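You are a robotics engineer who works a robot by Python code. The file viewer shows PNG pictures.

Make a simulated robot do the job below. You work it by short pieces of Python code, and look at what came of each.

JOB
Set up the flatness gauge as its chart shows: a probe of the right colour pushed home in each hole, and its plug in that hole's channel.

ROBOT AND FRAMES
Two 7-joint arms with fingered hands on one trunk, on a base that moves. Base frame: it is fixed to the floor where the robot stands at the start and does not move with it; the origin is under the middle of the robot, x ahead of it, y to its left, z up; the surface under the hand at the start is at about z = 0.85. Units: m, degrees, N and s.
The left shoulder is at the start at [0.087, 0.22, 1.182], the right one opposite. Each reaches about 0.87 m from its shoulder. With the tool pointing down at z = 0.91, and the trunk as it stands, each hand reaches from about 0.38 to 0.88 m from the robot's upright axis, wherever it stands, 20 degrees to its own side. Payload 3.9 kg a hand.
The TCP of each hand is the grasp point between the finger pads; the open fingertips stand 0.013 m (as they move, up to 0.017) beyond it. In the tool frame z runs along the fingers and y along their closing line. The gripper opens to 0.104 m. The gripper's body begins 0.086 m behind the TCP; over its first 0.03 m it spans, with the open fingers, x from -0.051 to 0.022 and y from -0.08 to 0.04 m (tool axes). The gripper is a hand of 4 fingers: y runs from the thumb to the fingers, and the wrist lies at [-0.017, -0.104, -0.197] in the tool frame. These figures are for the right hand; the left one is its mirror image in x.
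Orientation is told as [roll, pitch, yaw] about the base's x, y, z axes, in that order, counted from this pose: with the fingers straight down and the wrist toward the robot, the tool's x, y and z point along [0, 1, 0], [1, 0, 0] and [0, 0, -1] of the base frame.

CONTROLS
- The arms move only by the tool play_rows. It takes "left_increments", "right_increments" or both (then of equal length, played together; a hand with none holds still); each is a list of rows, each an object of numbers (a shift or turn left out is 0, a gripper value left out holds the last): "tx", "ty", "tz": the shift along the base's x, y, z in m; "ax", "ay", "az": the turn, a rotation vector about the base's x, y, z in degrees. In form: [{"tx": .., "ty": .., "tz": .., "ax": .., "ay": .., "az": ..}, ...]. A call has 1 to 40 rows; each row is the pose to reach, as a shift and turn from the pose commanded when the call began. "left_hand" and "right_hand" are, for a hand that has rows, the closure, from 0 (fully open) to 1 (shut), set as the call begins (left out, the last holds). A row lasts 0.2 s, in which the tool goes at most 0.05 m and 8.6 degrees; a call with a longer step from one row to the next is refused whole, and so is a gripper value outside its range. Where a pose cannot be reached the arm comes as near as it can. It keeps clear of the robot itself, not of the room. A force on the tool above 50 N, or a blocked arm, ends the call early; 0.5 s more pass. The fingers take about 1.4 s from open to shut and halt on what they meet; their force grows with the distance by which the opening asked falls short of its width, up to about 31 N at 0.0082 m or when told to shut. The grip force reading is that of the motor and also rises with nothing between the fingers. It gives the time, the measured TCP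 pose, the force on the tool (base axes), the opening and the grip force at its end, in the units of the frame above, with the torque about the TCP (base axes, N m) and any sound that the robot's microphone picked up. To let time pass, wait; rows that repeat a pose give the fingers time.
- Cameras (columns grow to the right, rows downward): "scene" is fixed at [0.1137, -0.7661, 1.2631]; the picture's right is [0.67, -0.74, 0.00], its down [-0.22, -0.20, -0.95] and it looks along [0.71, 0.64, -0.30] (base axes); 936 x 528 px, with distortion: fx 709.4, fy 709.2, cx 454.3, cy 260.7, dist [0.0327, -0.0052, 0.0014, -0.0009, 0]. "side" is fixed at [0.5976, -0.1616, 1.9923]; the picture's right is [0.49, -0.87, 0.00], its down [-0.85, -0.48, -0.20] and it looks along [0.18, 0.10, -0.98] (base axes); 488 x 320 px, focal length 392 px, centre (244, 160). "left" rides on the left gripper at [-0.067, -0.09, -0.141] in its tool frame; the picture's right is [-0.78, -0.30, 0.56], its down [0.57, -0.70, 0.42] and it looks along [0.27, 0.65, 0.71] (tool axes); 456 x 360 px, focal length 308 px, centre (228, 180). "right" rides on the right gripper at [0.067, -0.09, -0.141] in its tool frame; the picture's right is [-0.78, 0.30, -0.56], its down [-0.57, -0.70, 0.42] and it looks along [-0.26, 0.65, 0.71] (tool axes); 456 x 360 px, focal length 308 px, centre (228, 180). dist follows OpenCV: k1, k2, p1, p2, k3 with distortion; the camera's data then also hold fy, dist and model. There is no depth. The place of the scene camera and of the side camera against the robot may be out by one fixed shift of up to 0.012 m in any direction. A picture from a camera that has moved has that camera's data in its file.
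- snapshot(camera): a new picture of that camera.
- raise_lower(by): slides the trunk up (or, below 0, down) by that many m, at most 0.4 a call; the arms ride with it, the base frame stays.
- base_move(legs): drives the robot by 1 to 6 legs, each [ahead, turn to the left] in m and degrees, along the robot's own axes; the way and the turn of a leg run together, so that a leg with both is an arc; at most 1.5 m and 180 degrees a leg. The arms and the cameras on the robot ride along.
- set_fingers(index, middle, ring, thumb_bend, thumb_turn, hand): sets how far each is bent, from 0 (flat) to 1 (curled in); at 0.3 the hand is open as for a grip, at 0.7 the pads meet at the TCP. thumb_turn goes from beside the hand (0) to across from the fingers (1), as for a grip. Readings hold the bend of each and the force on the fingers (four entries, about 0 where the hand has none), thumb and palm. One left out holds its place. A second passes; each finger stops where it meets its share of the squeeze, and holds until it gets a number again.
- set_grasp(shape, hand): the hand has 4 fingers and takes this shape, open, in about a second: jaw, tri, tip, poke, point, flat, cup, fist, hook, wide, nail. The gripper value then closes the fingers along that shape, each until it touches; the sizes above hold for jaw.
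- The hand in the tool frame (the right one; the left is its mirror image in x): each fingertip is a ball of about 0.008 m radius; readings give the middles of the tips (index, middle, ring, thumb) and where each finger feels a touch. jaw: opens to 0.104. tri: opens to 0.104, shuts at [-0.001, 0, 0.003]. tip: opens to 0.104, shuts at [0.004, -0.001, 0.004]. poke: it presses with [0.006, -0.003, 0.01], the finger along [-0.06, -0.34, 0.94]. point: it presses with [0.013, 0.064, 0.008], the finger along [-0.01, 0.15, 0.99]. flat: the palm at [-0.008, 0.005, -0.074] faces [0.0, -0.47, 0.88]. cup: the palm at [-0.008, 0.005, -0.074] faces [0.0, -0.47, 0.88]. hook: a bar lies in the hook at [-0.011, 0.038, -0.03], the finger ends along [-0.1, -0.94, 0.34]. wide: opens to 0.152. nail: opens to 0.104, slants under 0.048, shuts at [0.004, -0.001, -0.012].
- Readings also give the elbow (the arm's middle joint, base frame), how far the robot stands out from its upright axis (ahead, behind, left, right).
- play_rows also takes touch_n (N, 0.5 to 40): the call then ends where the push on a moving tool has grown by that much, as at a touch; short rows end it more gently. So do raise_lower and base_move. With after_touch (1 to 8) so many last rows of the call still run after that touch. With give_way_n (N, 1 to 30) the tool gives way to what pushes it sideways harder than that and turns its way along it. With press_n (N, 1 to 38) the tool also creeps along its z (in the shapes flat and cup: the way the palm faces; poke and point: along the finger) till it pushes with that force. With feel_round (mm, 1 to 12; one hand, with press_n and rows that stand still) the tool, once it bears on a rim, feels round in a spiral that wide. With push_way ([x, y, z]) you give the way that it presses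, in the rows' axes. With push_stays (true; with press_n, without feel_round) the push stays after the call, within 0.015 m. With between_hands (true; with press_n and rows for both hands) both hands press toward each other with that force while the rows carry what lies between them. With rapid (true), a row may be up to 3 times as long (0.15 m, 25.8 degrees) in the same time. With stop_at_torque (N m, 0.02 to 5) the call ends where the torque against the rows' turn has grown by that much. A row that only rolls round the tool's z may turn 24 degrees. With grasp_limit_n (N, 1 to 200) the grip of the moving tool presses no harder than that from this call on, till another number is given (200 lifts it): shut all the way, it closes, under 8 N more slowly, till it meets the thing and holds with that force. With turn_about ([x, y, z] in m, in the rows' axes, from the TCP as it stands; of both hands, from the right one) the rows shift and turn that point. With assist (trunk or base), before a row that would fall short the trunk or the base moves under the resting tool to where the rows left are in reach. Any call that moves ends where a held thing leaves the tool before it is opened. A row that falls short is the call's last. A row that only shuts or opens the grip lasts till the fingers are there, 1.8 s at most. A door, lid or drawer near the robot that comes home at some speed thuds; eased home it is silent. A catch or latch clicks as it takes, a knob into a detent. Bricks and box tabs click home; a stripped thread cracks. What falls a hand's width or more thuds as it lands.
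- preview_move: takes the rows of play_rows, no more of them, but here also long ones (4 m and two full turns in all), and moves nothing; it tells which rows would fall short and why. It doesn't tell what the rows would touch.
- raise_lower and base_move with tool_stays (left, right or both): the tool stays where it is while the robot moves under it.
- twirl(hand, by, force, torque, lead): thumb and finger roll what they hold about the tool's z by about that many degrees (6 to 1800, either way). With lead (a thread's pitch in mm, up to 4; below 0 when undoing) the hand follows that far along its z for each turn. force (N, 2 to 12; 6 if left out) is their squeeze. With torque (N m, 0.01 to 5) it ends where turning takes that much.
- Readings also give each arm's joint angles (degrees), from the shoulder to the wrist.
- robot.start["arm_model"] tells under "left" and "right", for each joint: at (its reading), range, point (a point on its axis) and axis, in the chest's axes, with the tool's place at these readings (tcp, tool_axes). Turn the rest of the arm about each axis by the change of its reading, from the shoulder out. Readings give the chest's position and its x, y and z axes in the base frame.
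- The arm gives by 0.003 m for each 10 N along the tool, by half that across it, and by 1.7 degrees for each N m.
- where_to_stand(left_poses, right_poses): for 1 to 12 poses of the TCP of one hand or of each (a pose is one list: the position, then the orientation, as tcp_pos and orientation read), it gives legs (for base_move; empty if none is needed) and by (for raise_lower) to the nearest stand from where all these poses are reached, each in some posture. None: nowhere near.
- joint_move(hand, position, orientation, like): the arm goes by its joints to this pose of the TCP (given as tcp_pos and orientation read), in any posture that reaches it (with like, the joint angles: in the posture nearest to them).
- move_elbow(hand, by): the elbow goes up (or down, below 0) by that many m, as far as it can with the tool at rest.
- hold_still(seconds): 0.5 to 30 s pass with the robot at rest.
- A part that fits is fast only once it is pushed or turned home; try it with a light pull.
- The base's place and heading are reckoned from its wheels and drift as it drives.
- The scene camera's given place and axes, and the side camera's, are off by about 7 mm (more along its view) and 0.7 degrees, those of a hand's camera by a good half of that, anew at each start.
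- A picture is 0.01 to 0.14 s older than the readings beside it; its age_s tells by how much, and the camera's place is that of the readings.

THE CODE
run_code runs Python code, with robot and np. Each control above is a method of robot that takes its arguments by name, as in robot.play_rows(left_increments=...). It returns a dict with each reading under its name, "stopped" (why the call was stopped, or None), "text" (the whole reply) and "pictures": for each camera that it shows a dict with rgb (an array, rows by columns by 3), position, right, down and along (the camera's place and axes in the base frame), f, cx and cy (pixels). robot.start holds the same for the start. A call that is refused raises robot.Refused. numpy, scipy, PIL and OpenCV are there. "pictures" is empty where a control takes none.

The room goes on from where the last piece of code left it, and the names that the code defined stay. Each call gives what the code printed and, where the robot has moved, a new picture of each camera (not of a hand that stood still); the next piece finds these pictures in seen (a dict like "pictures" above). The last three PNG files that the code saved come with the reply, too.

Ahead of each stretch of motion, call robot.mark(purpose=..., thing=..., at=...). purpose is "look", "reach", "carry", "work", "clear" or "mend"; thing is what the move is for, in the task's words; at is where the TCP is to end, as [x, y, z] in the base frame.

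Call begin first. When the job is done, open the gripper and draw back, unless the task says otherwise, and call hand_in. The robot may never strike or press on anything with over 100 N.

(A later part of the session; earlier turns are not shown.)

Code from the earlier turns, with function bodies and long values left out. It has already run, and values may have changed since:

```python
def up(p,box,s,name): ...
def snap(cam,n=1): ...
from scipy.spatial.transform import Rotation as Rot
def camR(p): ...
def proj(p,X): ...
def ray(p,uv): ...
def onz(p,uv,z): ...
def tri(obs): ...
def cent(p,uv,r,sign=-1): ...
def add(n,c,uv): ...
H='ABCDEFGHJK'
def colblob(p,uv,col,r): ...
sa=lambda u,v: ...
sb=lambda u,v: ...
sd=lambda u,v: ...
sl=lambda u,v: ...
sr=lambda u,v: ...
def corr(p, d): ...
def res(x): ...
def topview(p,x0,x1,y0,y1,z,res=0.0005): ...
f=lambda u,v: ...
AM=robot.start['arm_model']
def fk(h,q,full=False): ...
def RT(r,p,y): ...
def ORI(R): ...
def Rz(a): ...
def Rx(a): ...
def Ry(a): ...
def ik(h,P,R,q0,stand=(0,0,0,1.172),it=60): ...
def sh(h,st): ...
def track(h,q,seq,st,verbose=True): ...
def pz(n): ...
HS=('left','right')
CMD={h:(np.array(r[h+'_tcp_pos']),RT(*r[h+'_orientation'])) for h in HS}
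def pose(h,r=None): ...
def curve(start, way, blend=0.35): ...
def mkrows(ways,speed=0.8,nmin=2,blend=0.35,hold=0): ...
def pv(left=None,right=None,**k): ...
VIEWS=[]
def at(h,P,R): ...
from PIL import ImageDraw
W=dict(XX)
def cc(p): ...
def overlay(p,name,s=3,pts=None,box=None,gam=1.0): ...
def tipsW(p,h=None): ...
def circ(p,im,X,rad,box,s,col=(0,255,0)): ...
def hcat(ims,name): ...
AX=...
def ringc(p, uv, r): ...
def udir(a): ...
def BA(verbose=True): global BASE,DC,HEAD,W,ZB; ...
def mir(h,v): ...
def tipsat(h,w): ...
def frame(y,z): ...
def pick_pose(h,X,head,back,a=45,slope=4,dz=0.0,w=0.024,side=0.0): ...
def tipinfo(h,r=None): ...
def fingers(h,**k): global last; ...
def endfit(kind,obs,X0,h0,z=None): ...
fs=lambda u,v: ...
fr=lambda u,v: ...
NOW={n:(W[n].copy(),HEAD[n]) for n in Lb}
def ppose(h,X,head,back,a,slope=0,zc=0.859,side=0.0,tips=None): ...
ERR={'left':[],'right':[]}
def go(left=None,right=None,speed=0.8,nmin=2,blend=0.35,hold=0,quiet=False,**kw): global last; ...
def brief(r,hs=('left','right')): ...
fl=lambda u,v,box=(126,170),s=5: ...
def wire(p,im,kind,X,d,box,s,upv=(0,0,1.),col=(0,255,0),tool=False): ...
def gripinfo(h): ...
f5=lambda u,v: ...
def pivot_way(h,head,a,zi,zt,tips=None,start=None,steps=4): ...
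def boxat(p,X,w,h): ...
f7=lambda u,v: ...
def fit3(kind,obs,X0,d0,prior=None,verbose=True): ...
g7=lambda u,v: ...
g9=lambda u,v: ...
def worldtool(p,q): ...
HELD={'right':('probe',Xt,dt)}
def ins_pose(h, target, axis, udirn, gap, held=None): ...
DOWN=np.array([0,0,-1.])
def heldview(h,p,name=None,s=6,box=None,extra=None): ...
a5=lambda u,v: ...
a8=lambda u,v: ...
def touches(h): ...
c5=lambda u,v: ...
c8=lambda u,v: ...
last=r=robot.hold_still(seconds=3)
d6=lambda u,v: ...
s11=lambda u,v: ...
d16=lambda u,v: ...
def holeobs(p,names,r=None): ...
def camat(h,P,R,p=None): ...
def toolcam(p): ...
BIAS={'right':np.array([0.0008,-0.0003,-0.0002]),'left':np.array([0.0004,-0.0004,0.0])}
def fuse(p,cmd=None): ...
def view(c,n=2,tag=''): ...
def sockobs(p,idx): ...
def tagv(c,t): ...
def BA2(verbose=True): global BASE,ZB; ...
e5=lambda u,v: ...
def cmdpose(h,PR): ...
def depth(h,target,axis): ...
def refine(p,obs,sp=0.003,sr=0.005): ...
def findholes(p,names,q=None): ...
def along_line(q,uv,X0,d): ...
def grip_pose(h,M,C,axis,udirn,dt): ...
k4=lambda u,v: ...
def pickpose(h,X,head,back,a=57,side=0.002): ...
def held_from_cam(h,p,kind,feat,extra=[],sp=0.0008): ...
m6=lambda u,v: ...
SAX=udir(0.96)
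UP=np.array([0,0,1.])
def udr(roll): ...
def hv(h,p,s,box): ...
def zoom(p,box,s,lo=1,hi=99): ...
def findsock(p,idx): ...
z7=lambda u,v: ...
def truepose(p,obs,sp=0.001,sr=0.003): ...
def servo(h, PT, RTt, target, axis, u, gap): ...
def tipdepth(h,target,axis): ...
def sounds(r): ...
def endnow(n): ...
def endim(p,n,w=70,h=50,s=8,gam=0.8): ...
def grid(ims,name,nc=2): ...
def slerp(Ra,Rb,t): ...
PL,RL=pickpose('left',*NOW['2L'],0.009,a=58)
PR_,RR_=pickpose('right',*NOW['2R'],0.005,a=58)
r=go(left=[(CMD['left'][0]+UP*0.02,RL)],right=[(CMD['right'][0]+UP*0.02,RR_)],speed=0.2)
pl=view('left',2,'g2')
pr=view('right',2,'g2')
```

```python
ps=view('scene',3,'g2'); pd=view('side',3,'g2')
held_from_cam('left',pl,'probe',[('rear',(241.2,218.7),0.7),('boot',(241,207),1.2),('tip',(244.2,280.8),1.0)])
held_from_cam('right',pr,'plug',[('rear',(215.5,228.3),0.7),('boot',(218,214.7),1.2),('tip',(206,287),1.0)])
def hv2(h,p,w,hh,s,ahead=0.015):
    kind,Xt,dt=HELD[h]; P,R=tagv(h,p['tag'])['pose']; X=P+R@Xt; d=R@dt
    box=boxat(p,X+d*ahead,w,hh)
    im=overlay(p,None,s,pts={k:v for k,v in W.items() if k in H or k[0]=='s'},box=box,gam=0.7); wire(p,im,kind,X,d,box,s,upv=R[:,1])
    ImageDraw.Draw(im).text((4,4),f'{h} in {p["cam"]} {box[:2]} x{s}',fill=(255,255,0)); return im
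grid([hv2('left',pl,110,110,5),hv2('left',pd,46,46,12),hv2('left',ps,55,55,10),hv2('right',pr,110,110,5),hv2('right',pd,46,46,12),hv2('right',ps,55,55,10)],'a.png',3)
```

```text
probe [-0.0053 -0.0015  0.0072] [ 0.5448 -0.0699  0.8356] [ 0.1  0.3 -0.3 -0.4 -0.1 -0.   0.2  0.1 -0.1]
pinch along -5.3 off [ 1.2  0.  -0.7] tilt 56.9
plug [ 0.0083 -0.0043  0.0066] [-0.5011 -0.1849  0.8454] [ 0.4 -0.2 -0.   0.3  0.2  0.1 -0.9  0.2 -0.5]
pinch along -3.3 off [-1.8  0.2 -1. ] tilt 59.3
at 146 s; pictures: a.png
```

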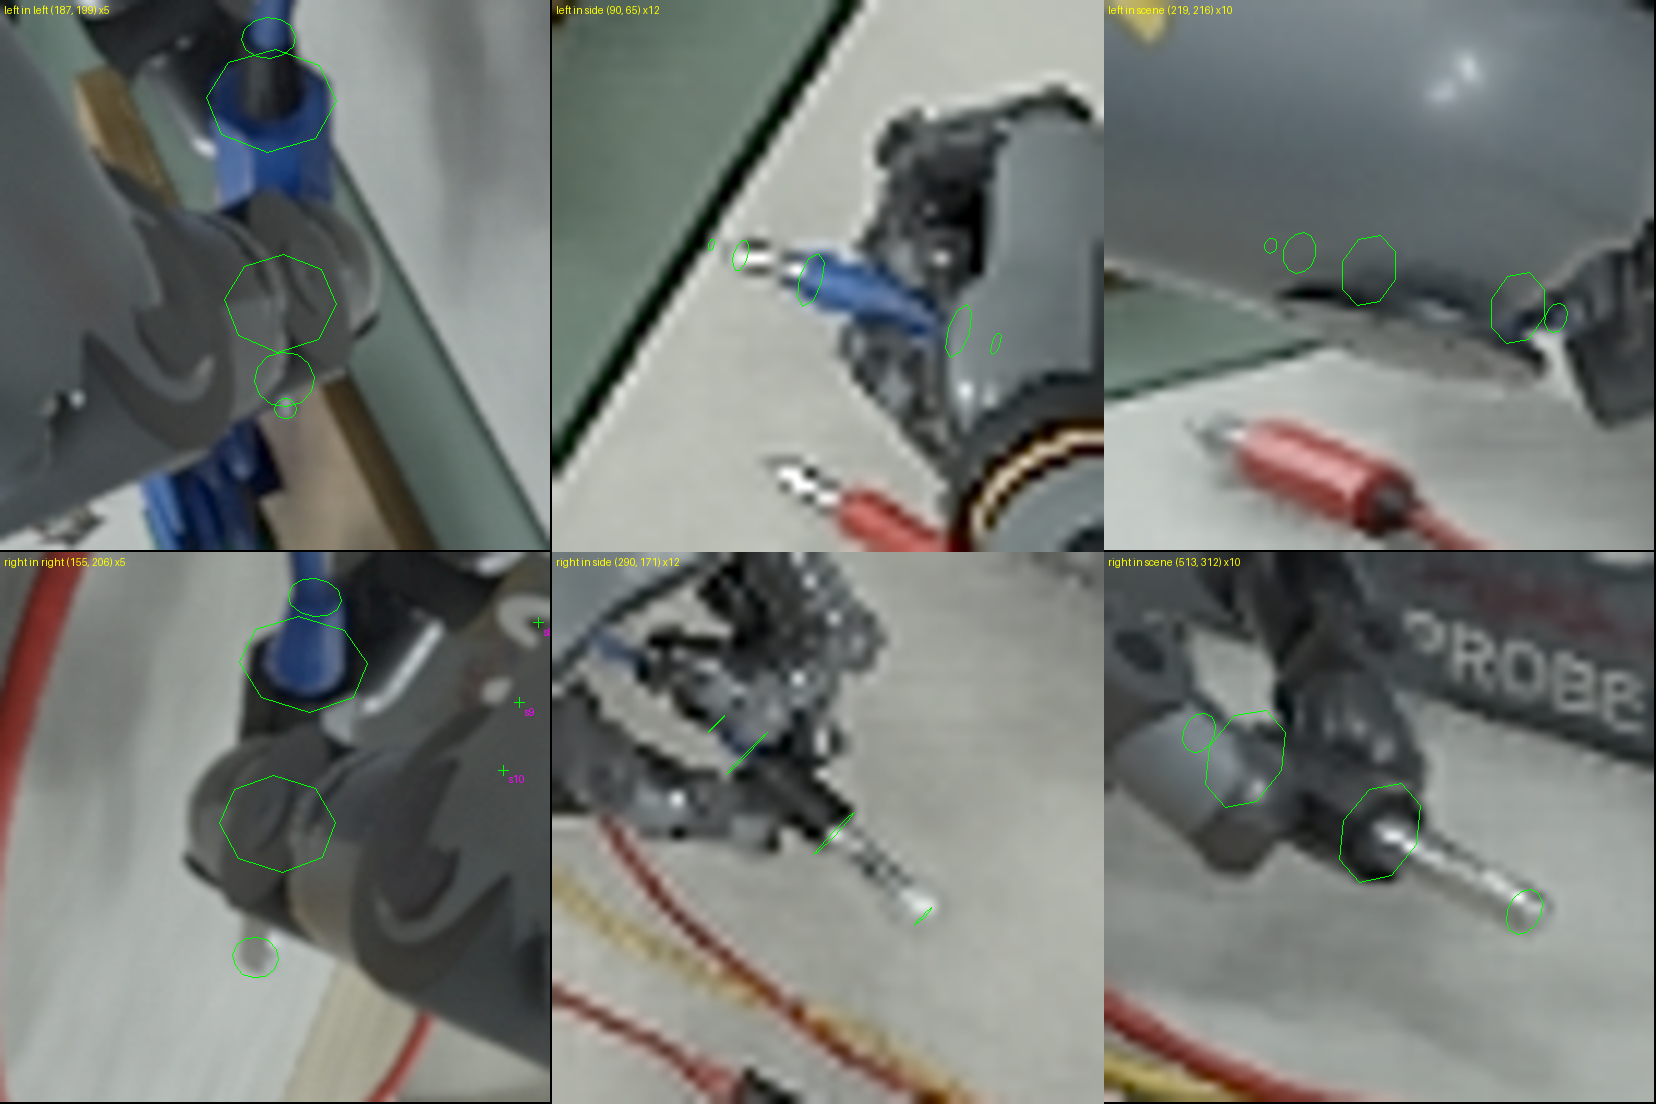

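```python
uE=udir(98)
PE,RE=cmdpose('left',ins_pose('left',W['E'],DOWN,uE,0.010)); P6,R6=cmdpose('right',ins_pose('right',W['s6'],SAX,udr(0),0.010))
print(W['E'],PE,ORI(RE),W['s6'],P6,ORI(R6))
Pl,Rl=CMD['left']; Pr,Rr=CMD['right']
wl=[(np.array([0.80,0.30,0.97]),slerp(Rl,RE,0.12)),(np.array([0.81,0.08,1.07]),slerp(Rl,RE,0.7)),(np.array([0.87,0.01,1.09]),slerp(Rl,RE,0.92)),(PE+UP*0.075,RE),(PE,RE)]
wr=[(Pr+np.array([-0.003,0.003,0.015]),slerp(Rr,R6,0.1)),(P6-SAX*0.02+UP*0.008,slerp(Rr,R6,0.85)),(P6,R6)]
pv(left=wl,right=wr,speed=0.7)
ST=(0.2974,-0.0593,-10,1.2624)
q=track('left',last['left_joint angles'],[(str(i),*w) for i,w in enumerate(wl)]+[('home',PE-UP*0.04,RE)],ST)
q=track('right',last['right_joint angles'],[(str(i),*w) for i,w in enumerate(wr)]+[('home',P6+SAX*0.04,R6)],ST)
print(AM['left']['range'])
```

```text
[0.9701 0.0017 0.93  ] [0.9706 0.0105 0.9902] [-33.103   -4.0079   1.8809] [ 0.8838 -0.2884  0.89  ] [ 0.8292 -0.2833  0.8959] [-56.0426  17.0133 102.1068]
rows 22
every row is in reach
left fingertips at the last pose, as now bent (base frame): [[0.982, 0.004, 0.995], [0.961, 0.051, 1.032], [0.958, 0.07, 1.026], [0.958, 0.004, 0.992]]
right fingertips at the last pose, as now bent (base frame): [[0.828, -0.278, 0.887], [0.79, -0.287, 0.938], [0.796, -0.283, 0.956], [0.831, -0.301, 0.893]]
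     0 [ -7  44 -16 124 -14 -97  20] err 0.000 jump   1 elbow [0.43 0.34 1.05]
     1 [  12    4   -6  137   -4 -110   21] err 0.000 jump   3 elbow [0.5  0.14 0.99]
     2 [ 16  15  -7 130  18 -94  44] err 0.000 jump   2 elbow [0.53 0.19 1.  ]
     3 [ 23  26  -7 110  32 -74  47] err 0.000 jump   1 elbow [0.57 0.24 1.04]
     4 [ 17  28 -12 105  31 -62  47] err 0.000 jump   1 elbow [0.54 0.25 1.02]
  home [ 15  28 -15 102  30 -56  46] err 0.000 jump   0 elbow [0.53 0.25 1.02]
     0 [  64   31 -102  101   14 -104   59] err 0.000 jump   0 elbow [ 0.58 -0.41  1.16]
     1 [ 55  72 -98 112 -36 -17  30] err 0.000 jump   9 elbow [ 0.45 -0.56  1.23]
     2 [ 45  70 -81 101 -42   8  22] err 0.000 jump   2 elbow [ 0.44 -0.56  1.2 ]
  home [ 48  64 -80  92 -43  12  24] err 0.000 jump   0 elbow [ 0.47 -0.54  1.19]
[[-66.0, 170.0], [-23.0, 147.0], [-147.0, 147.0], [2.0, 144.0], [-164.0, 164.0], [-115.0, 115.0], [-172.0, 172.0]]
at 146 s; pictures: scene, side
```

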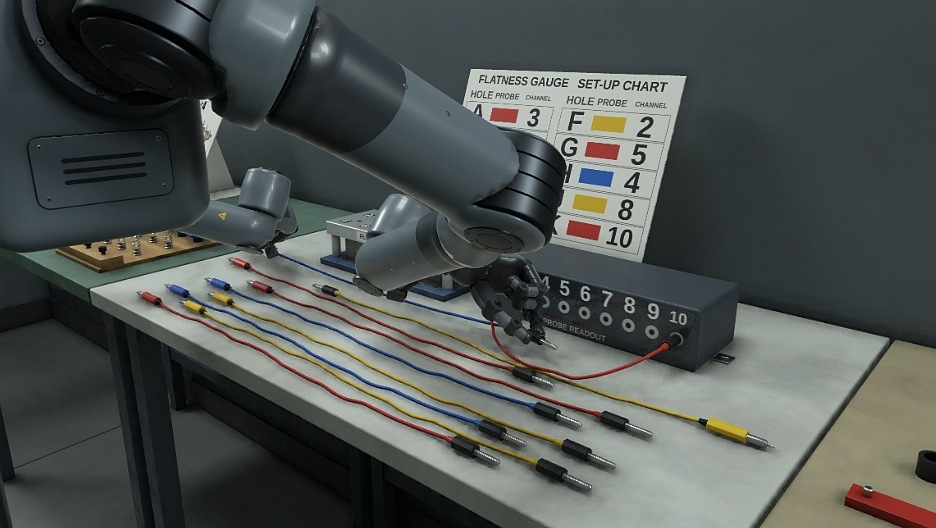

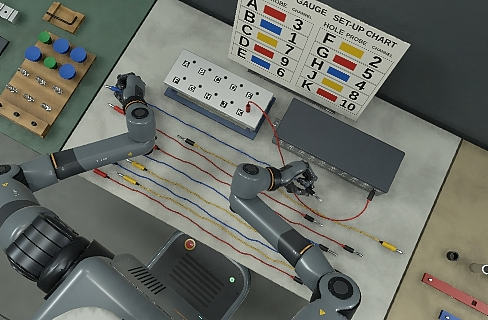

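```python
wl=[(np.array([0.805,0.30,0.97]),slerp(Rl,RE,0.15)),(np.array([0.825,0.09,1.065]),slerp(Rl,RE,0.75)),(np.array([0.88,0.015,1.085]),slerp(Rl,RE,0.95)),(PE+UP*0.075,RE),(PE,RE)]
robot.mark(purpose='carry',thing='blue lead: probe to hole E, plug to channel 6',at=PE.tolist())
r=go(left=wl,right=wr,speed=0.7)
for h in HS: gripinfo(h); print(r[h+'_finger forces'],np.round(ERR[h][-1]*[1000,1000,1000,1,1,1],1))
def look(tag):
    global pl,pr,ps,pd
    pl=view('left',2,tag); pr=view('right',2,tag); ps=view('scene',3,tag); pd=view('side',3,tag)
look('i2')
grid([hv2('left',pl,110,110,5,0.025),hv2('left',pd,46,46,12),hv2('left',ps,70,70,8,0.025),hv2('right',pr,110,110,5,0.025),hv2('right',pd,46,46,12),hv2('right',ps,70,70,8)],'a.png',3)
```

```text
t 151.4 stopped: None
left tcp [0.973, 0.0128, 0.9907] [-32.8, -4.2, 1.7] F [0.1, 0.1, -0.6] T [-0.02, -0.03, -0.01] w 0.0092 ff 12.0 q [18, 16, -4, 104, 27, -68, 37]
right tcp [0.8288, -0.2843, 0.8979] [-56.1, 16.9, 101.9] F [-0.4, 0.8, 0.6] T [-0.01, -0.05, 0.01] w 0.0091 ff 13.3 q [38, 67, -70, 98, -62, 14, 39]
left pinch centre [-0.0076 -0.0012  0.0014] line [0.0083 0.9989 0.0456] contacts [([-1.5, -4.9, 1.1], 22), ([-0.6, 4.9, 0.8], 10)]
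[11.7, 0.1, 0.0, 0.0, 11.9, 0.0] [ 2.4  2.3  0.5  0.3 -0.2 -0.2]
right pinch centre [ 0.0093 -0.0033  0.0029] line [-0.1658  0.9857  0.0314] contacts [([1.3, -3.0, 0.3], 16), ([-1.7, 5.1, 0.8], 11)]
[13.1, 0.1, 0.0, 0.0, 12.7, 0.0] [-0.4 -1.   2.   0.1 -0.  -0.2]
at 151 s; pictures: scene, right, left, side, a.png
```

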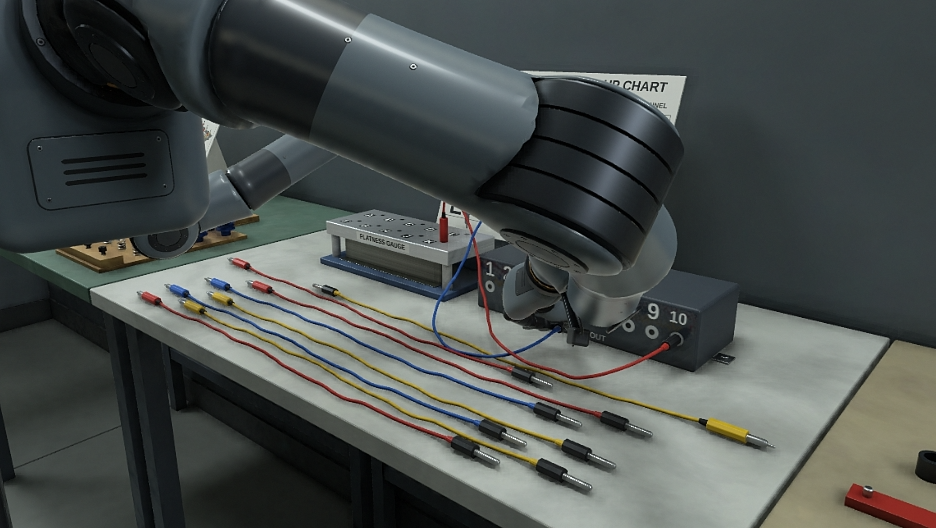

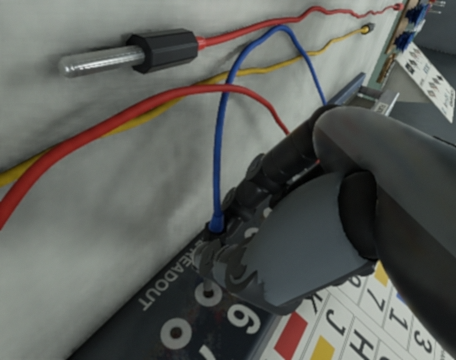

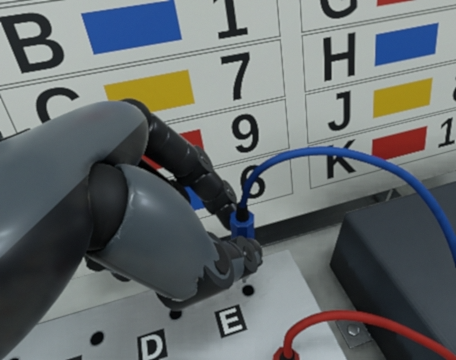

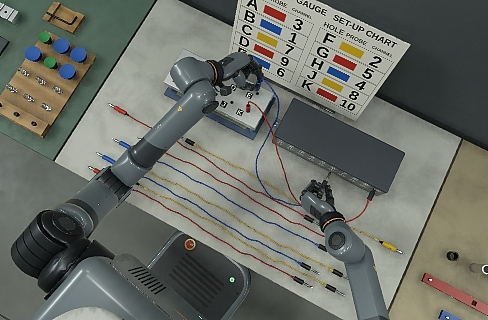

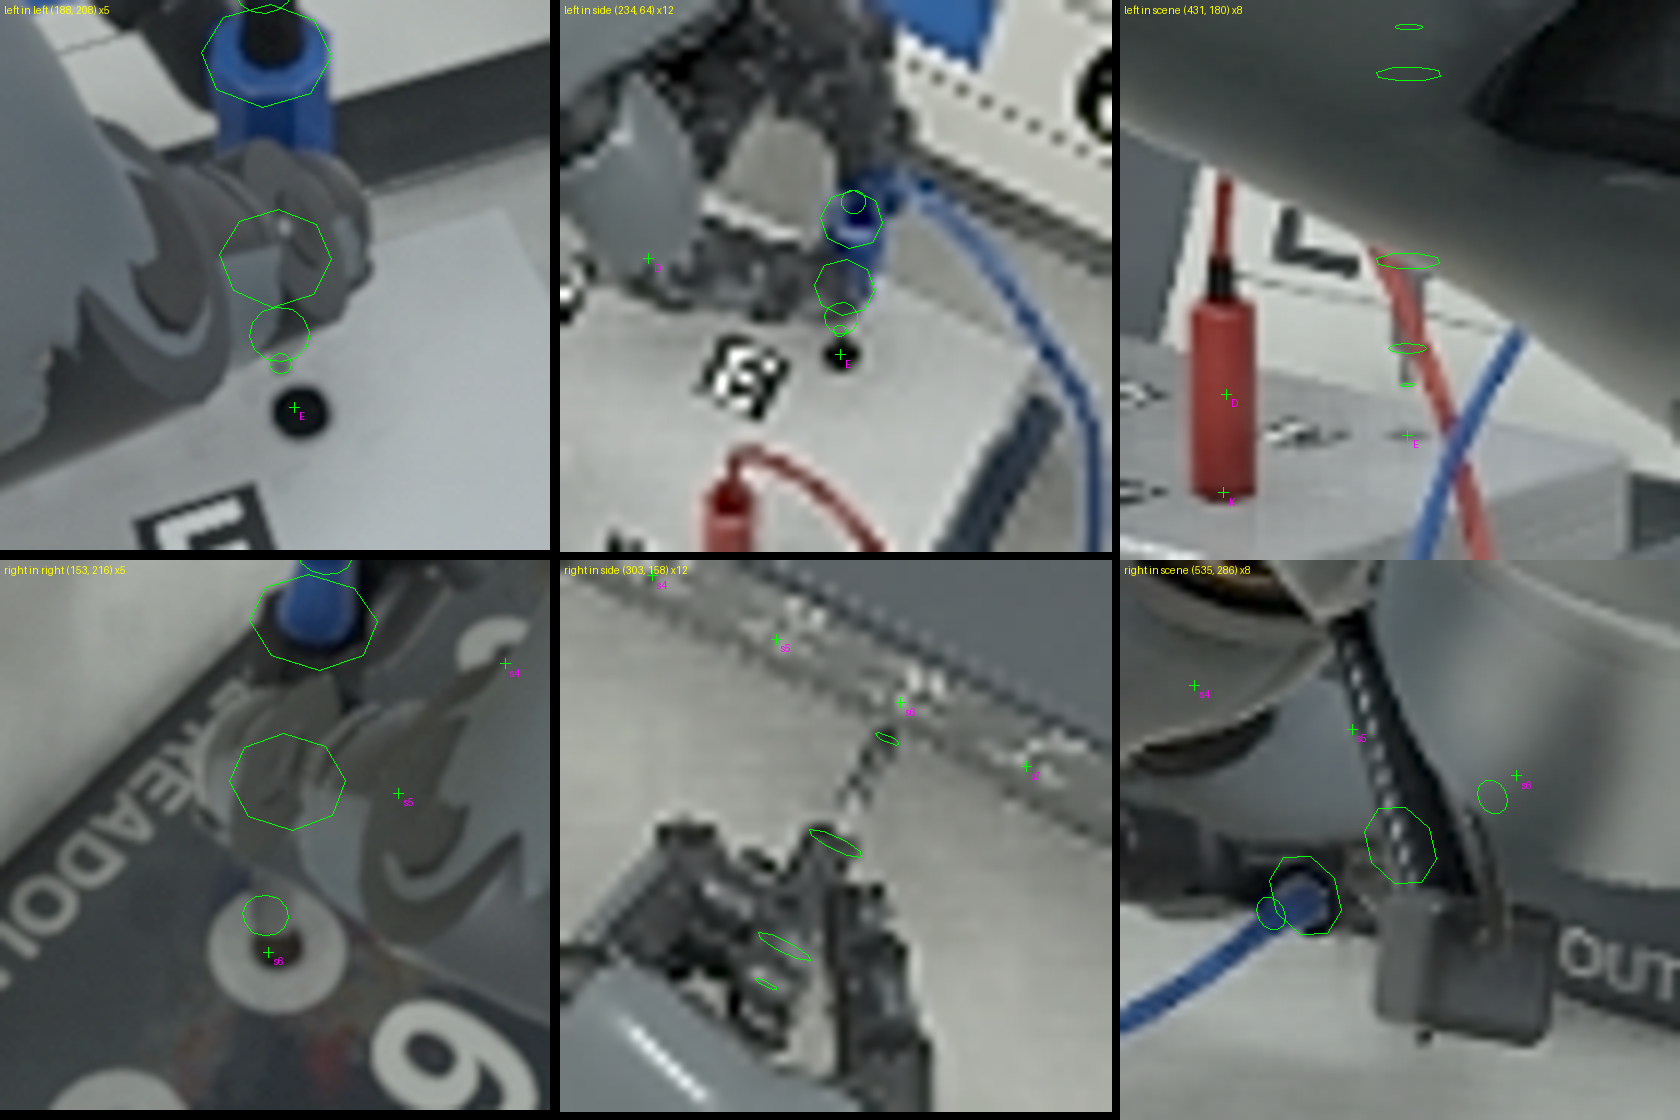

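```python
hcat([zoom(pl,(215,200,275,305),9),zoom(pr,(180,205,240,310),9)],'a.png')
```

```text
at 151 s; pictures: a.png
```

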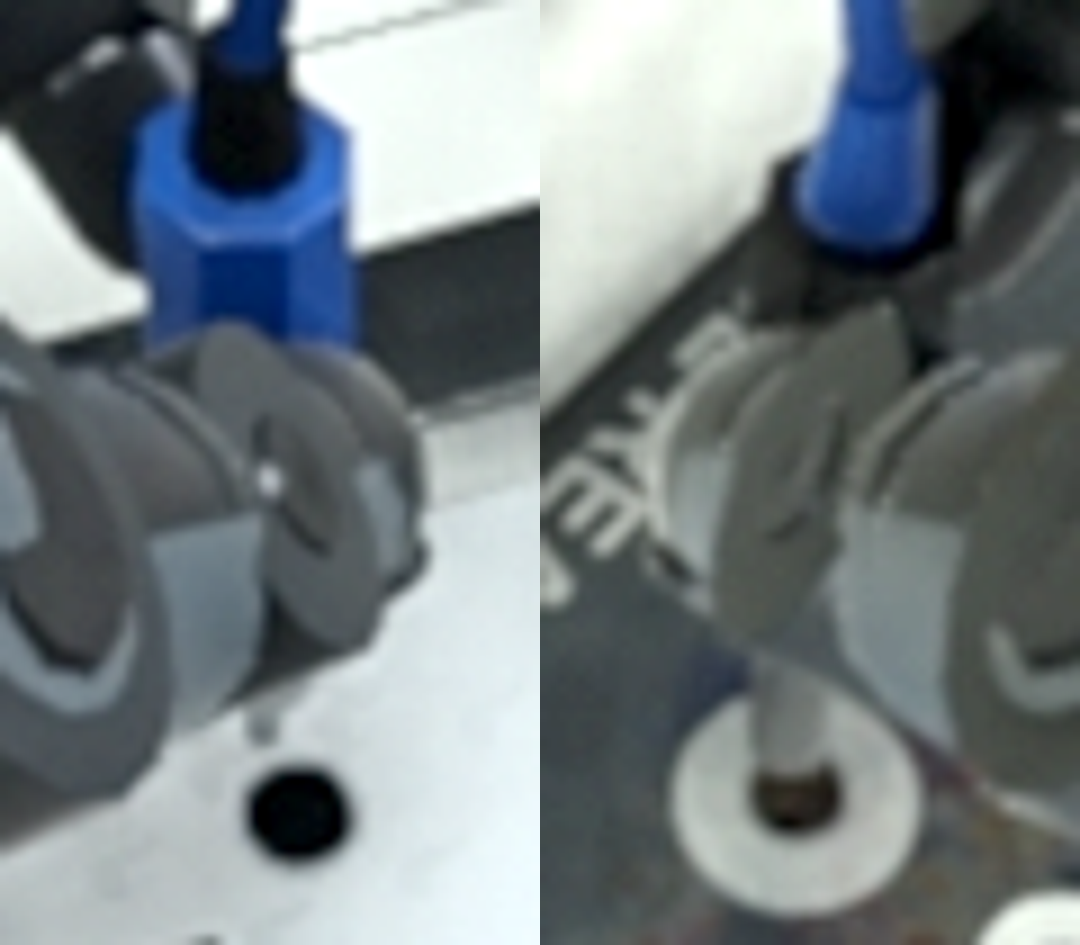

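```python
held_from_cam('left',pl,'probe',[('rear',(242,218.3),0.7),('boot',(242.2,206.7),1.2),('tip',(244.1,281.3),0.5)])
held_from_cam('right',pr,'plug',[('rear',(216.2,226.7),0.7),('boot',(218.2,214.4),1.2),('tip',(207.8,287.4),0.7)])
o=findholes(pl,['E','C']); print(o); PTl=truepose(pl,o)
o=findsock(pr,[7]); o['s6']=(208.6,293.6); PTr=truepose(pr,o)
def aim(h,PT,target,axis,u,gap):
    kind,Xt,dt=HELD[h]; tip=PT[0]+PT[1]@(Xt+dt*AX[kind]['tip']); e=tip-target
    P,R=servo(h,*PT,target,axis,u,gap)
    print(h,'tip gap %.1f'%(-1000*e@axis),'off',np.round(1000*(e-axis*(e@axis)),1),'axis err %.1f'%np.degrees(np.arccos((PT[1]@dt)@axis)),'move',np.round(1000*(P-CMD[h][0]),1),'true-cmd',np.round(1000*(PT[0]-CMD[h][0]),1))
    return P,R
AE=aim('left',PTl,W['E'],DOWN,uE,0.003); A6=aim('right',PTr,W['s6'],SAX,udr(0),0.003)
```

```text
probe [-0.0053 -0.0012  0.0079] [ 0.5531 -0.0784  0.8294] [ 0.1  0.4 -0.5 -0.5 -0.1 -0.   0.5  0.2 -0.3]
pinch along -6.6 off [ 1.4  0.1 -0.9] tilt 56.3
plug [ 0.008  -0.0034  0.0068] [-0.5169 -0.1987  0.8327] [ 0.   0.4 -0.1 -0.6 -0.  -0.1  0.1 -0.   0.1]
pinch along -4.0 off [-0.9 -0.  -0.6] tilt 58.2
{'E': array([248.1225, 290.5295]), 'C': array([ 97.2069, 338.5482])}
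refine [-0.6 -0.6 -0.   1.  -0.7  1.9] res 0.2
{'s7': [1.9, -1.2]}
refine [-0.8  0.4 -0.3 -0.5 -1.9 -0.1] res 0.4
left tip gap 10.6 off [2.1 2.  0. ] axis err 0.9 move [-2.4 -1.3 -7.7] true-cmd [2.5 1.3 1.2]
right tip gap 8.8 off [ 0.  -1.5 -0.5] axis err 1.4 move [5.9 1.2 1.5] true-cmd [ 0.9 -1.1  1.7]
at 151 s; pictures: none, as the robot has not moved
```

```python
robot.mark(purpose='work',thing='blue probe into hole E',at=(AE[0]+DOWN*0.03).tolist())
r=go(left=[AE,(AE[0]+DOWN*0.019,AE[1])],speed=0.12,touch_n=3,blend=0.05,hold=2); depth('left',W['E'],DOWN); print(r.get('left_mean force'),r['left_finger forces']); gripinfo('left')
```

```text
t 153.6 stopped: stopped in row 8 (left hand): the force on the tool changed by as much as was asked; the commanded pose now lies on the row's line, as far along as the tool got
left tcp [0.9709, 0.0101, 0.9664] [-33.6, -4.3, 1.4] F [1.0, 0.2, 0.8] T [0.0, -0.05, -0.03] w 0.0091 ff 11.9 q [15, 16, -5, 102, 27, -64, 35]
tip in by 14.3 mm, off [-0.  -0.4  0. ]
[0.76, -0.04, 2.98] [12.2, 0.0, 0.1, 0.1, 11.9, 0.0]
left pinch centre [-0.0076 -0.0012  0.0014] line [0.0083 0.9989 0.0456] contacts [([-1.1, -4.8, 1.8], 26), ([-0.4, 5.5, 1.5], 13)]
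at 154 s; pictures: scene, left, side
```

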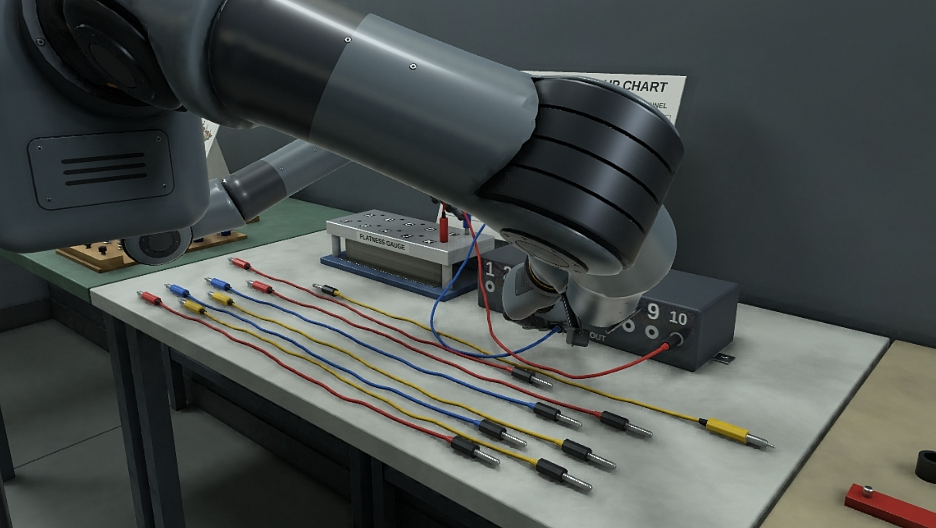

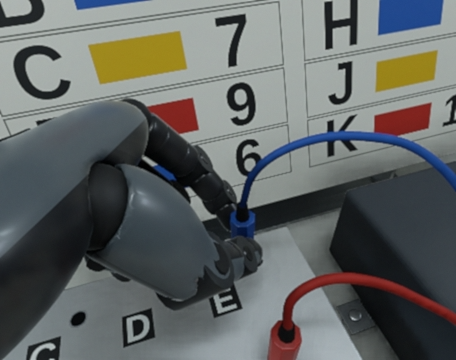

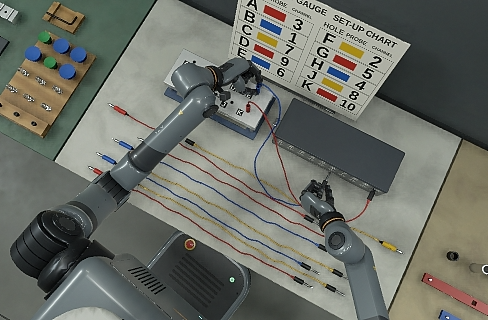

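```python
P0,R0=CMD['left']
r=go(left=[(P0+DOWN*0.025,R0)],speed=0.1,touch_n=11,hold=2); depth('left',W['E'],DOWN); print(r.get('left_mean force'),r['left_finger forces'],'cmd',1000*(CMD['left'][0]-P0)); gripinfo('left')
pl=view('left',2,'e1'); ps=view('scene',3,'e1')
hcat([hv2('left',pl,110,110,6,0.01),hv2('left',ps,70,70,10,0.0)],'a.png')
```

```text
t 155.6 stopped: stopped in row 8 (left hand): the force on the tool changed by as much as was asked; the commanded pose now lies on the row's line, as far along as the tool got
left tcp [0.9728, 0.0121, 0.9513] [-33.9, -4.9, 1.4] F [4.9, 0.3, 3.1] T [-0.02, 0.02, 0.04] w 0.0113 ff 3.2 q [15, 15, -5, 101, 27, -61, 34]
  | heard: snap
tip in by 29.4 mm, off [2.4 1.4 0. ]
None [5.6, 0.0, 0.1, 0.1, 0.9, 0.0] cmd [  0.       0.     -15.1629]
left pinch centre [-0.0068 -0.005   0.0027] line [-0.0221  0.9992 -0.0332] contacts [([-1.8, -5.2, 0.2], 20), ([-2.2, 7.1, 2.2], 24)]
at 156 s; pictures: scene, left, side, a.png
```

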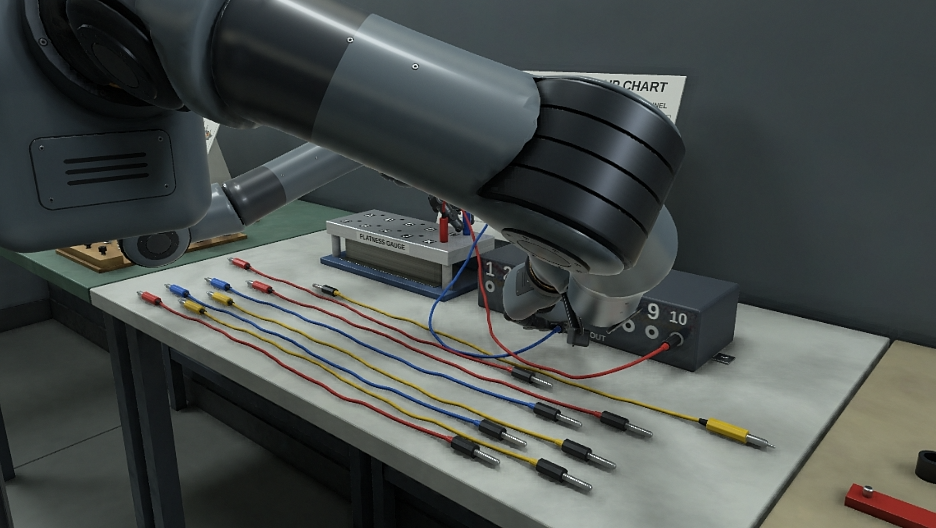

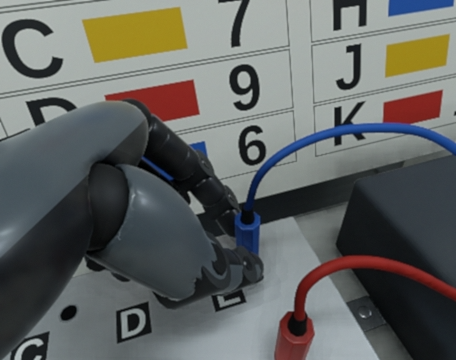

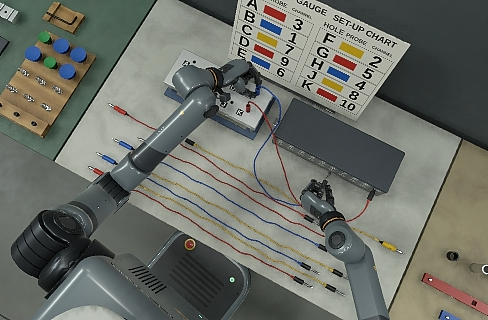

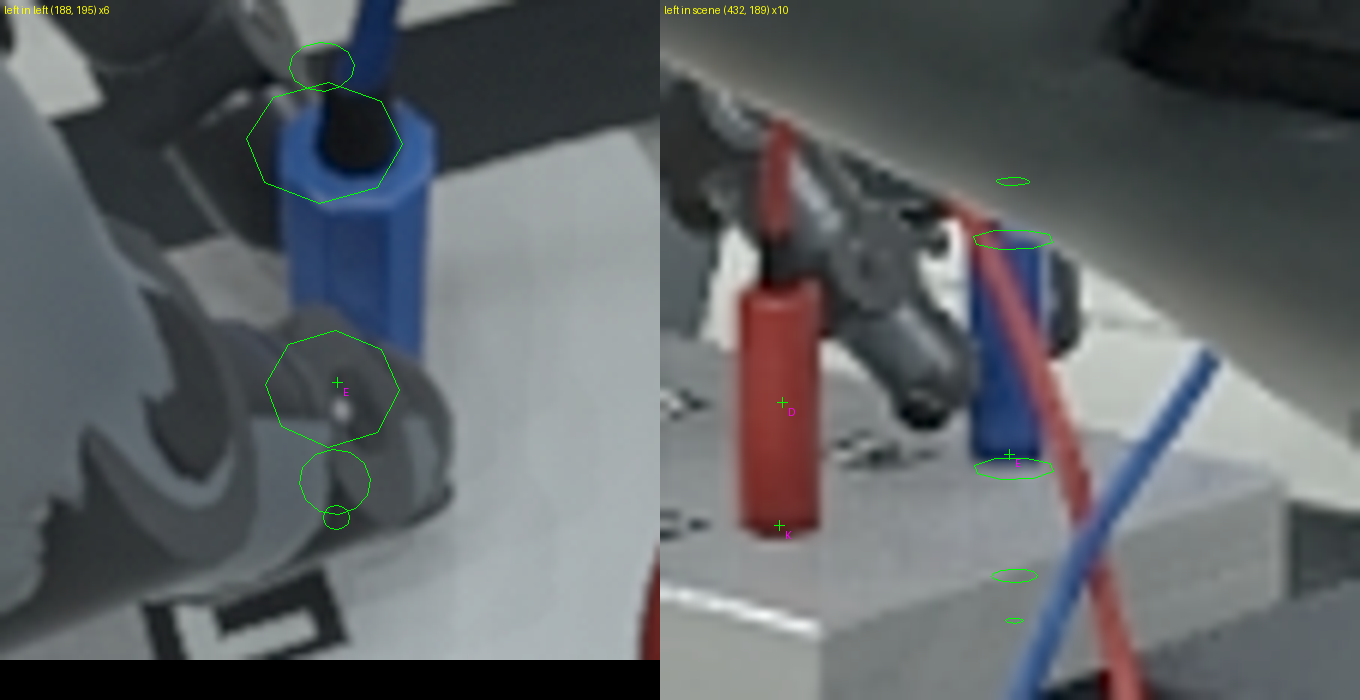

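```python
print(r['text'])
o=findholes(pl,['C']); PT=truepose(pl,o); print(PT[0]-CMD['left'][0],np.degrees(Rot.from_matrix(PT[1]@CMD['left'][1].T).as_rotvec()))
for i in (0,3):
    print(i,np.round(1000*(PT[0]+PT[1]@np.array(r['left_fingertips'][i])-W['E']),1))
box=(215,200,335,360); im=overlay(pl,None,6,pts={},box=box,gam=0.7); q=dict(pl); q.update(camat('left',*PT,pl))
for n in 'EK': wire(q,im,'probe',W[n]+UP*0.02,DOWN,box,6,upv=(1,0,0))
im.save('a.png')
```

```text
time_s: 155.6
left_tcp_pos: [0.9728, 0.0121, 0.9513]
left_orientation: [-33.9, -4.9, 1.4]
left_wrist_force: [4.9, 0.3, 3.1]
left_wrist_torque: [-0.02, 0.02, 0.04]
left_grip_width: 0.0113
left_finger_force: 3.2
left_shape: fingers
left_bend: [0.71, 1.0, 1.0, 0.64, 0.97]
left_finger forces: [5.6, 0.0, 0.1, 0.1, 0.9, 0.0]
left_fingertips: [[-0.0071, 0.0085, 0.0023], [0.0105, -0.0068, -0.0563], [0.0298, -0.0105, -0.0611], [-0.0065, -0.0186, 0.0032]]
left_touch: [[-0.0089, 0.0033, 0.0025], -, -, [-0.0087, -0.0115, 0.0054]]
left_joint angles: [14.6, 15.4, -4.9, 100.7, 27.2, -60.9, 33.7]
left_elbow: [0.5221, 0.1965, 0.998]
right_tcp_pos: [0.8286, -0.284, 0.8979]
right_orientation: [-56.1, 16.9, 101.9]
right_wrist_force: [-0.3, -0.9, 0.0]
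right_wrist_torque: [0.01, 0.01, 0.02]
right_grip_width: 0.0091
right_finger_force: 12.9
right_shape: fingers
right_bend: [0.7, 1.0, 1.0, 0.63, 0.95]
right_finger forces: [13.1, 0.0, 0.0, 0.0, 12.8, 0.1]
right_fingertips: [[0.0074, 0.0077, 0.0032], [-0.0107, -0.0064, -0.0561], [-0.0299, -0.0098, -0.0606], [0.0111, -0.0143, 0.0025]]
right_touch: [[0.0091, 0.0043, 0.0021], -, -, [0.01, -0.0089, 0.0028]]
right_joint angles: [38.2, 67.4, -70.1, 98.1, -61.6, 14.4, 38.9]
right_elbow: [0.432, -0.5568, 1.1764]
left joints allow a turn about the tool's z of: [120.0, -150.0]
trunk travel left (down, up): [-0.714, 0.226]
robot x, y, heading: [0.2972, -0.0593, -10.1]
stands out: [0.686, 0.24, 0.355, 0.531]
chest position: [0.2967, -0.0623, 1.2615]
chest axes: [[0.9846, -0.1748, 0.0001], [0.1748, 0.9846, 0.0], [-0.0001, 0.0, 1.0]]
heard: snap
stopped in row 8 (left hand): the force on the tool changed by as much as was asked; the commanded pose now lies on the row's line, as far along as the tool got
refine [-0.6 -0.9  0.1  1.4 -0.8  1.1] res 0.1
[0.0048 0.002  0.0003] [ 0.1129 -0.4595 -0.0713]
0 [11.5  2.6 24.3]
3 [-15.4   2.   21. ]
at 156 s; pictures: a.png
```

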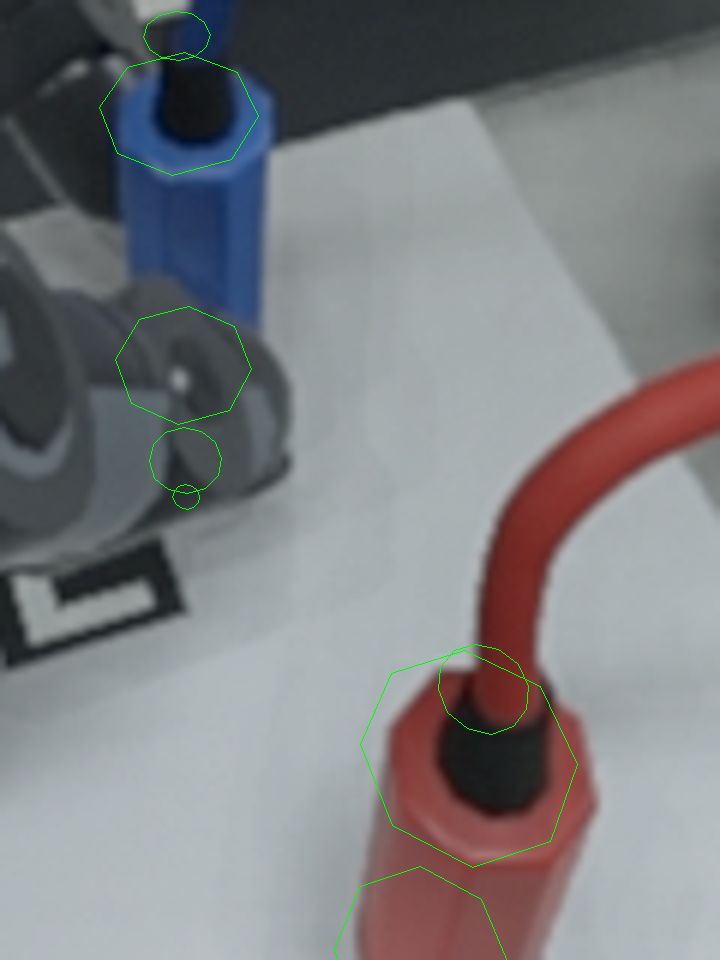

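```python
P0,R0=CMD['left']
robot.mark(purpose='work',thing='light pull on the blue probe in hole E',at=(P0+UP*0.01).tolist())
go(left=[(P0+np.array([0.001,-0.003,0.002]),R0)],speed=0.2,quiet=True)
fingers('left',index=0.74,thumb_bend=0.675); gripinfo('left'); Ph=pose('left')[0]
r=go(left=[(CMD['left'][0]+UP*0.007,R0)],speed=0.1,hold=2)
print(r.get('left_mean force'),'moved',1000*(pose('left')[0]-Ph),r['left_finger forces']); gripinfo('left')
```

```text
left w 0.0055 ff 8.2 bend [0.73, 1.0, 1.0, 0.7, 0.95] F [3.8, 8.7, -1.6] stopped None
left index [0.9764 0.0093 0.9531] thumb [0.9561 0.0058 0.9482] tool [-0.0074  0.0025  0.0008] [-0.008  -0.0182  0.0051] forces [9.6, 0.1, 0.1, 0.1, 7.8, 0.0] {'left_touch': [[-0.0111, -0.0008, 0.0053], None, None, [-0.01, -0.0133, 0.0065]]}
left pinch centre [-0.0077 -0.0079  0.003 ] line [ 0.0284  0.9787 -0.2033] contacts [([-3.7, -3.3, 4.5], 51), ([-2.0, 4.9, 1.4], 36)]
t 158.8 stopped: None
left tcp [0.9744, 0.0142, 0.9532] [-33.4, -4.5, 1.5] F [3.7, 8.5, -7.6] T [0.09, -0.04, -0.03] w 0.007 ff 9.3 q [15, 16, -5, 101, 27, -62, 34]
[3.38, 8.62, -6.61] moved [ 0.4 -1.6  3.7] [11.2, 0.0, 0.0, 0.0, 6.4, 0.0]
left pinch centre [-0.0088 -0.0083  0.0031] line [ 0.1264  0.9709 -0.2032] contacts [([-3.6, -3.6, 4.4], 44), ([-1.5, 5.7, 1.2], 32)]
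at 159 s; pictures: scene, left, side
```

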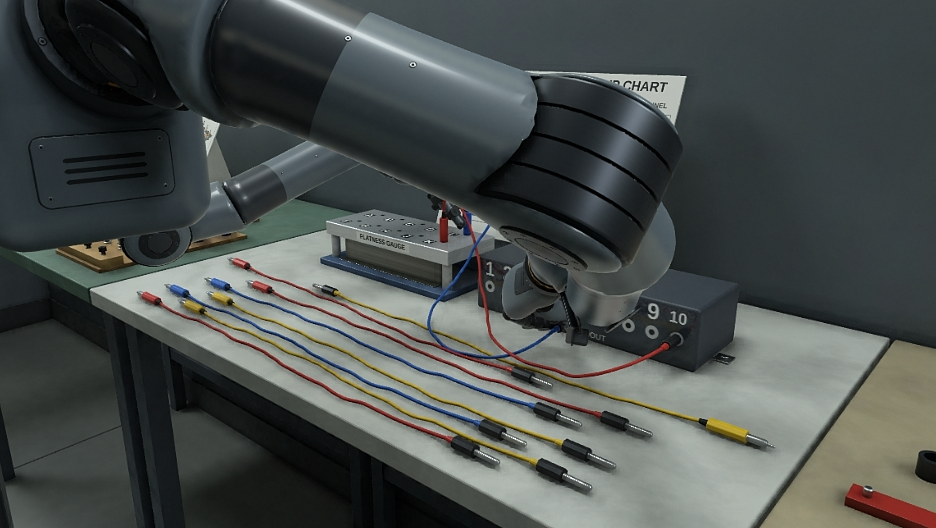

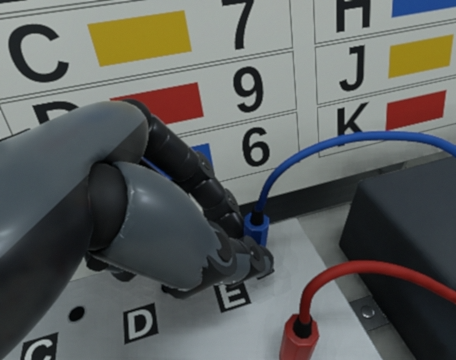

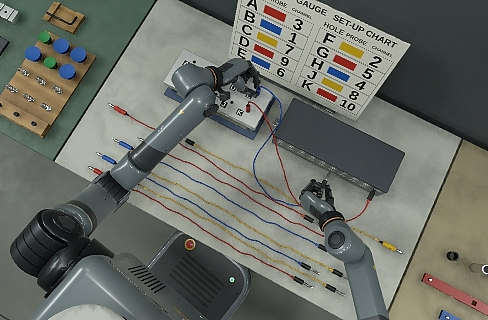

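```python
robot.mark(purpose='clear',thing='blue probe in hole E',at=CMD['left'][0].tolist())
fingers('left',index=0.65,thumb_bend=0.55); brief(last)
pl=view('left',2,'e2'); pr=view('right',2,'e2')
o=findsock(pr,[7]); PTr2=truepose(pr,{'s7':o['s7'],'s6':np.array((208.6,293.6))}); print(PTr2[0]-PTr[0])
robot.mark(purpose='work',thing='blue plug into channel 6',at=(A6[0]+SAX*0.031).tolist())
r=go(right=[A6,(A6[0]+SAX*0.012,A6[1])],speed=0.1,touch_n=3,blend=0.05,hold=2); depth('right',W['s6'],SAX); print(r.get('right_mean force'),r['right_finger forces']); gripinfo('right')
pr=view('right',2,'e3'); hcat([hv2('right',pr,110,110,6,0.02),overlay(pl,None,4,pts={},box=(180,180,340,360),gam=0.7)],'a.png')
```

```text
left w 0.0297 ff 0.0 bend [0.64, 1.0, 1.0, 0.56, 0.95] F [-0.3, 0.8, -0.3] stopped None
left index [0.9881 0.0017 0.9598] thumb [0.9432 0.0025 0.9575] tool [-0.008   0.0152  0.0048] [-0.0071 -0.0297  0.0025] forces [0.0, 0.0, 0.1, 0.0, 0.0, 0.0] {}
t 160.2 stopped: None
left tcp [0.9728, 0.0106, 0.9581] [-33.9, -4.8, 1.5] F [-0.3, 0.8, -0.3] T [-0.01, 0.02, 0.01] w 0.0297 ff 0.0 q [15, 15, -5, 101, 27, -62, 34]
right tcp [0.8312, -0.2835, 0.8977] [-56.1, 16.8, 101.8] F [-0.2, 0.6, -0.1] T [-0.08, 0.01, 0.0] w 0.0091 ff 12.5 q [38, 67, -70, 98, -62, 14, 39]
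{'s7': [1.2, -0.8]}
refine [-0.6  0.6  0.6 -0.6 -2.2 -0.5] res 1.3
[ 0.0017  0.0012 -0.0005]
t 162.4 stopped: stopped in row 8 (right hand): the force on the tool changed by as much as was asked; the commanded pose now lies on the row's line, as far along as the tool got
right tcp [0.8475, -0.2823, 0.8989] [-54.5, 17.3, 102.7] F [-0.6, -0.4, 0.0] T [0.01, 0.01, 0.02] w 0.0087 ff 13.0 q [42, 65, -72, 94, -62, 17, 41]
tip in by 8.5 mm, off [-0.   0.5 -0.2]
[-2.96, -0.5, -0.06] [13.3, 0.0, 0.0, 0.0, 13.2, 0.0]
right pinch centre [ 0.0094 -0.003   0.0024] line [-0.153   0.9882 -0.0044] contacts [([1.2, -3.1, 1.0], 21), ([-1.1, 4.7, 1.0], 13)]
at 162 s; pictures: scene, right, left, side, a.png
```

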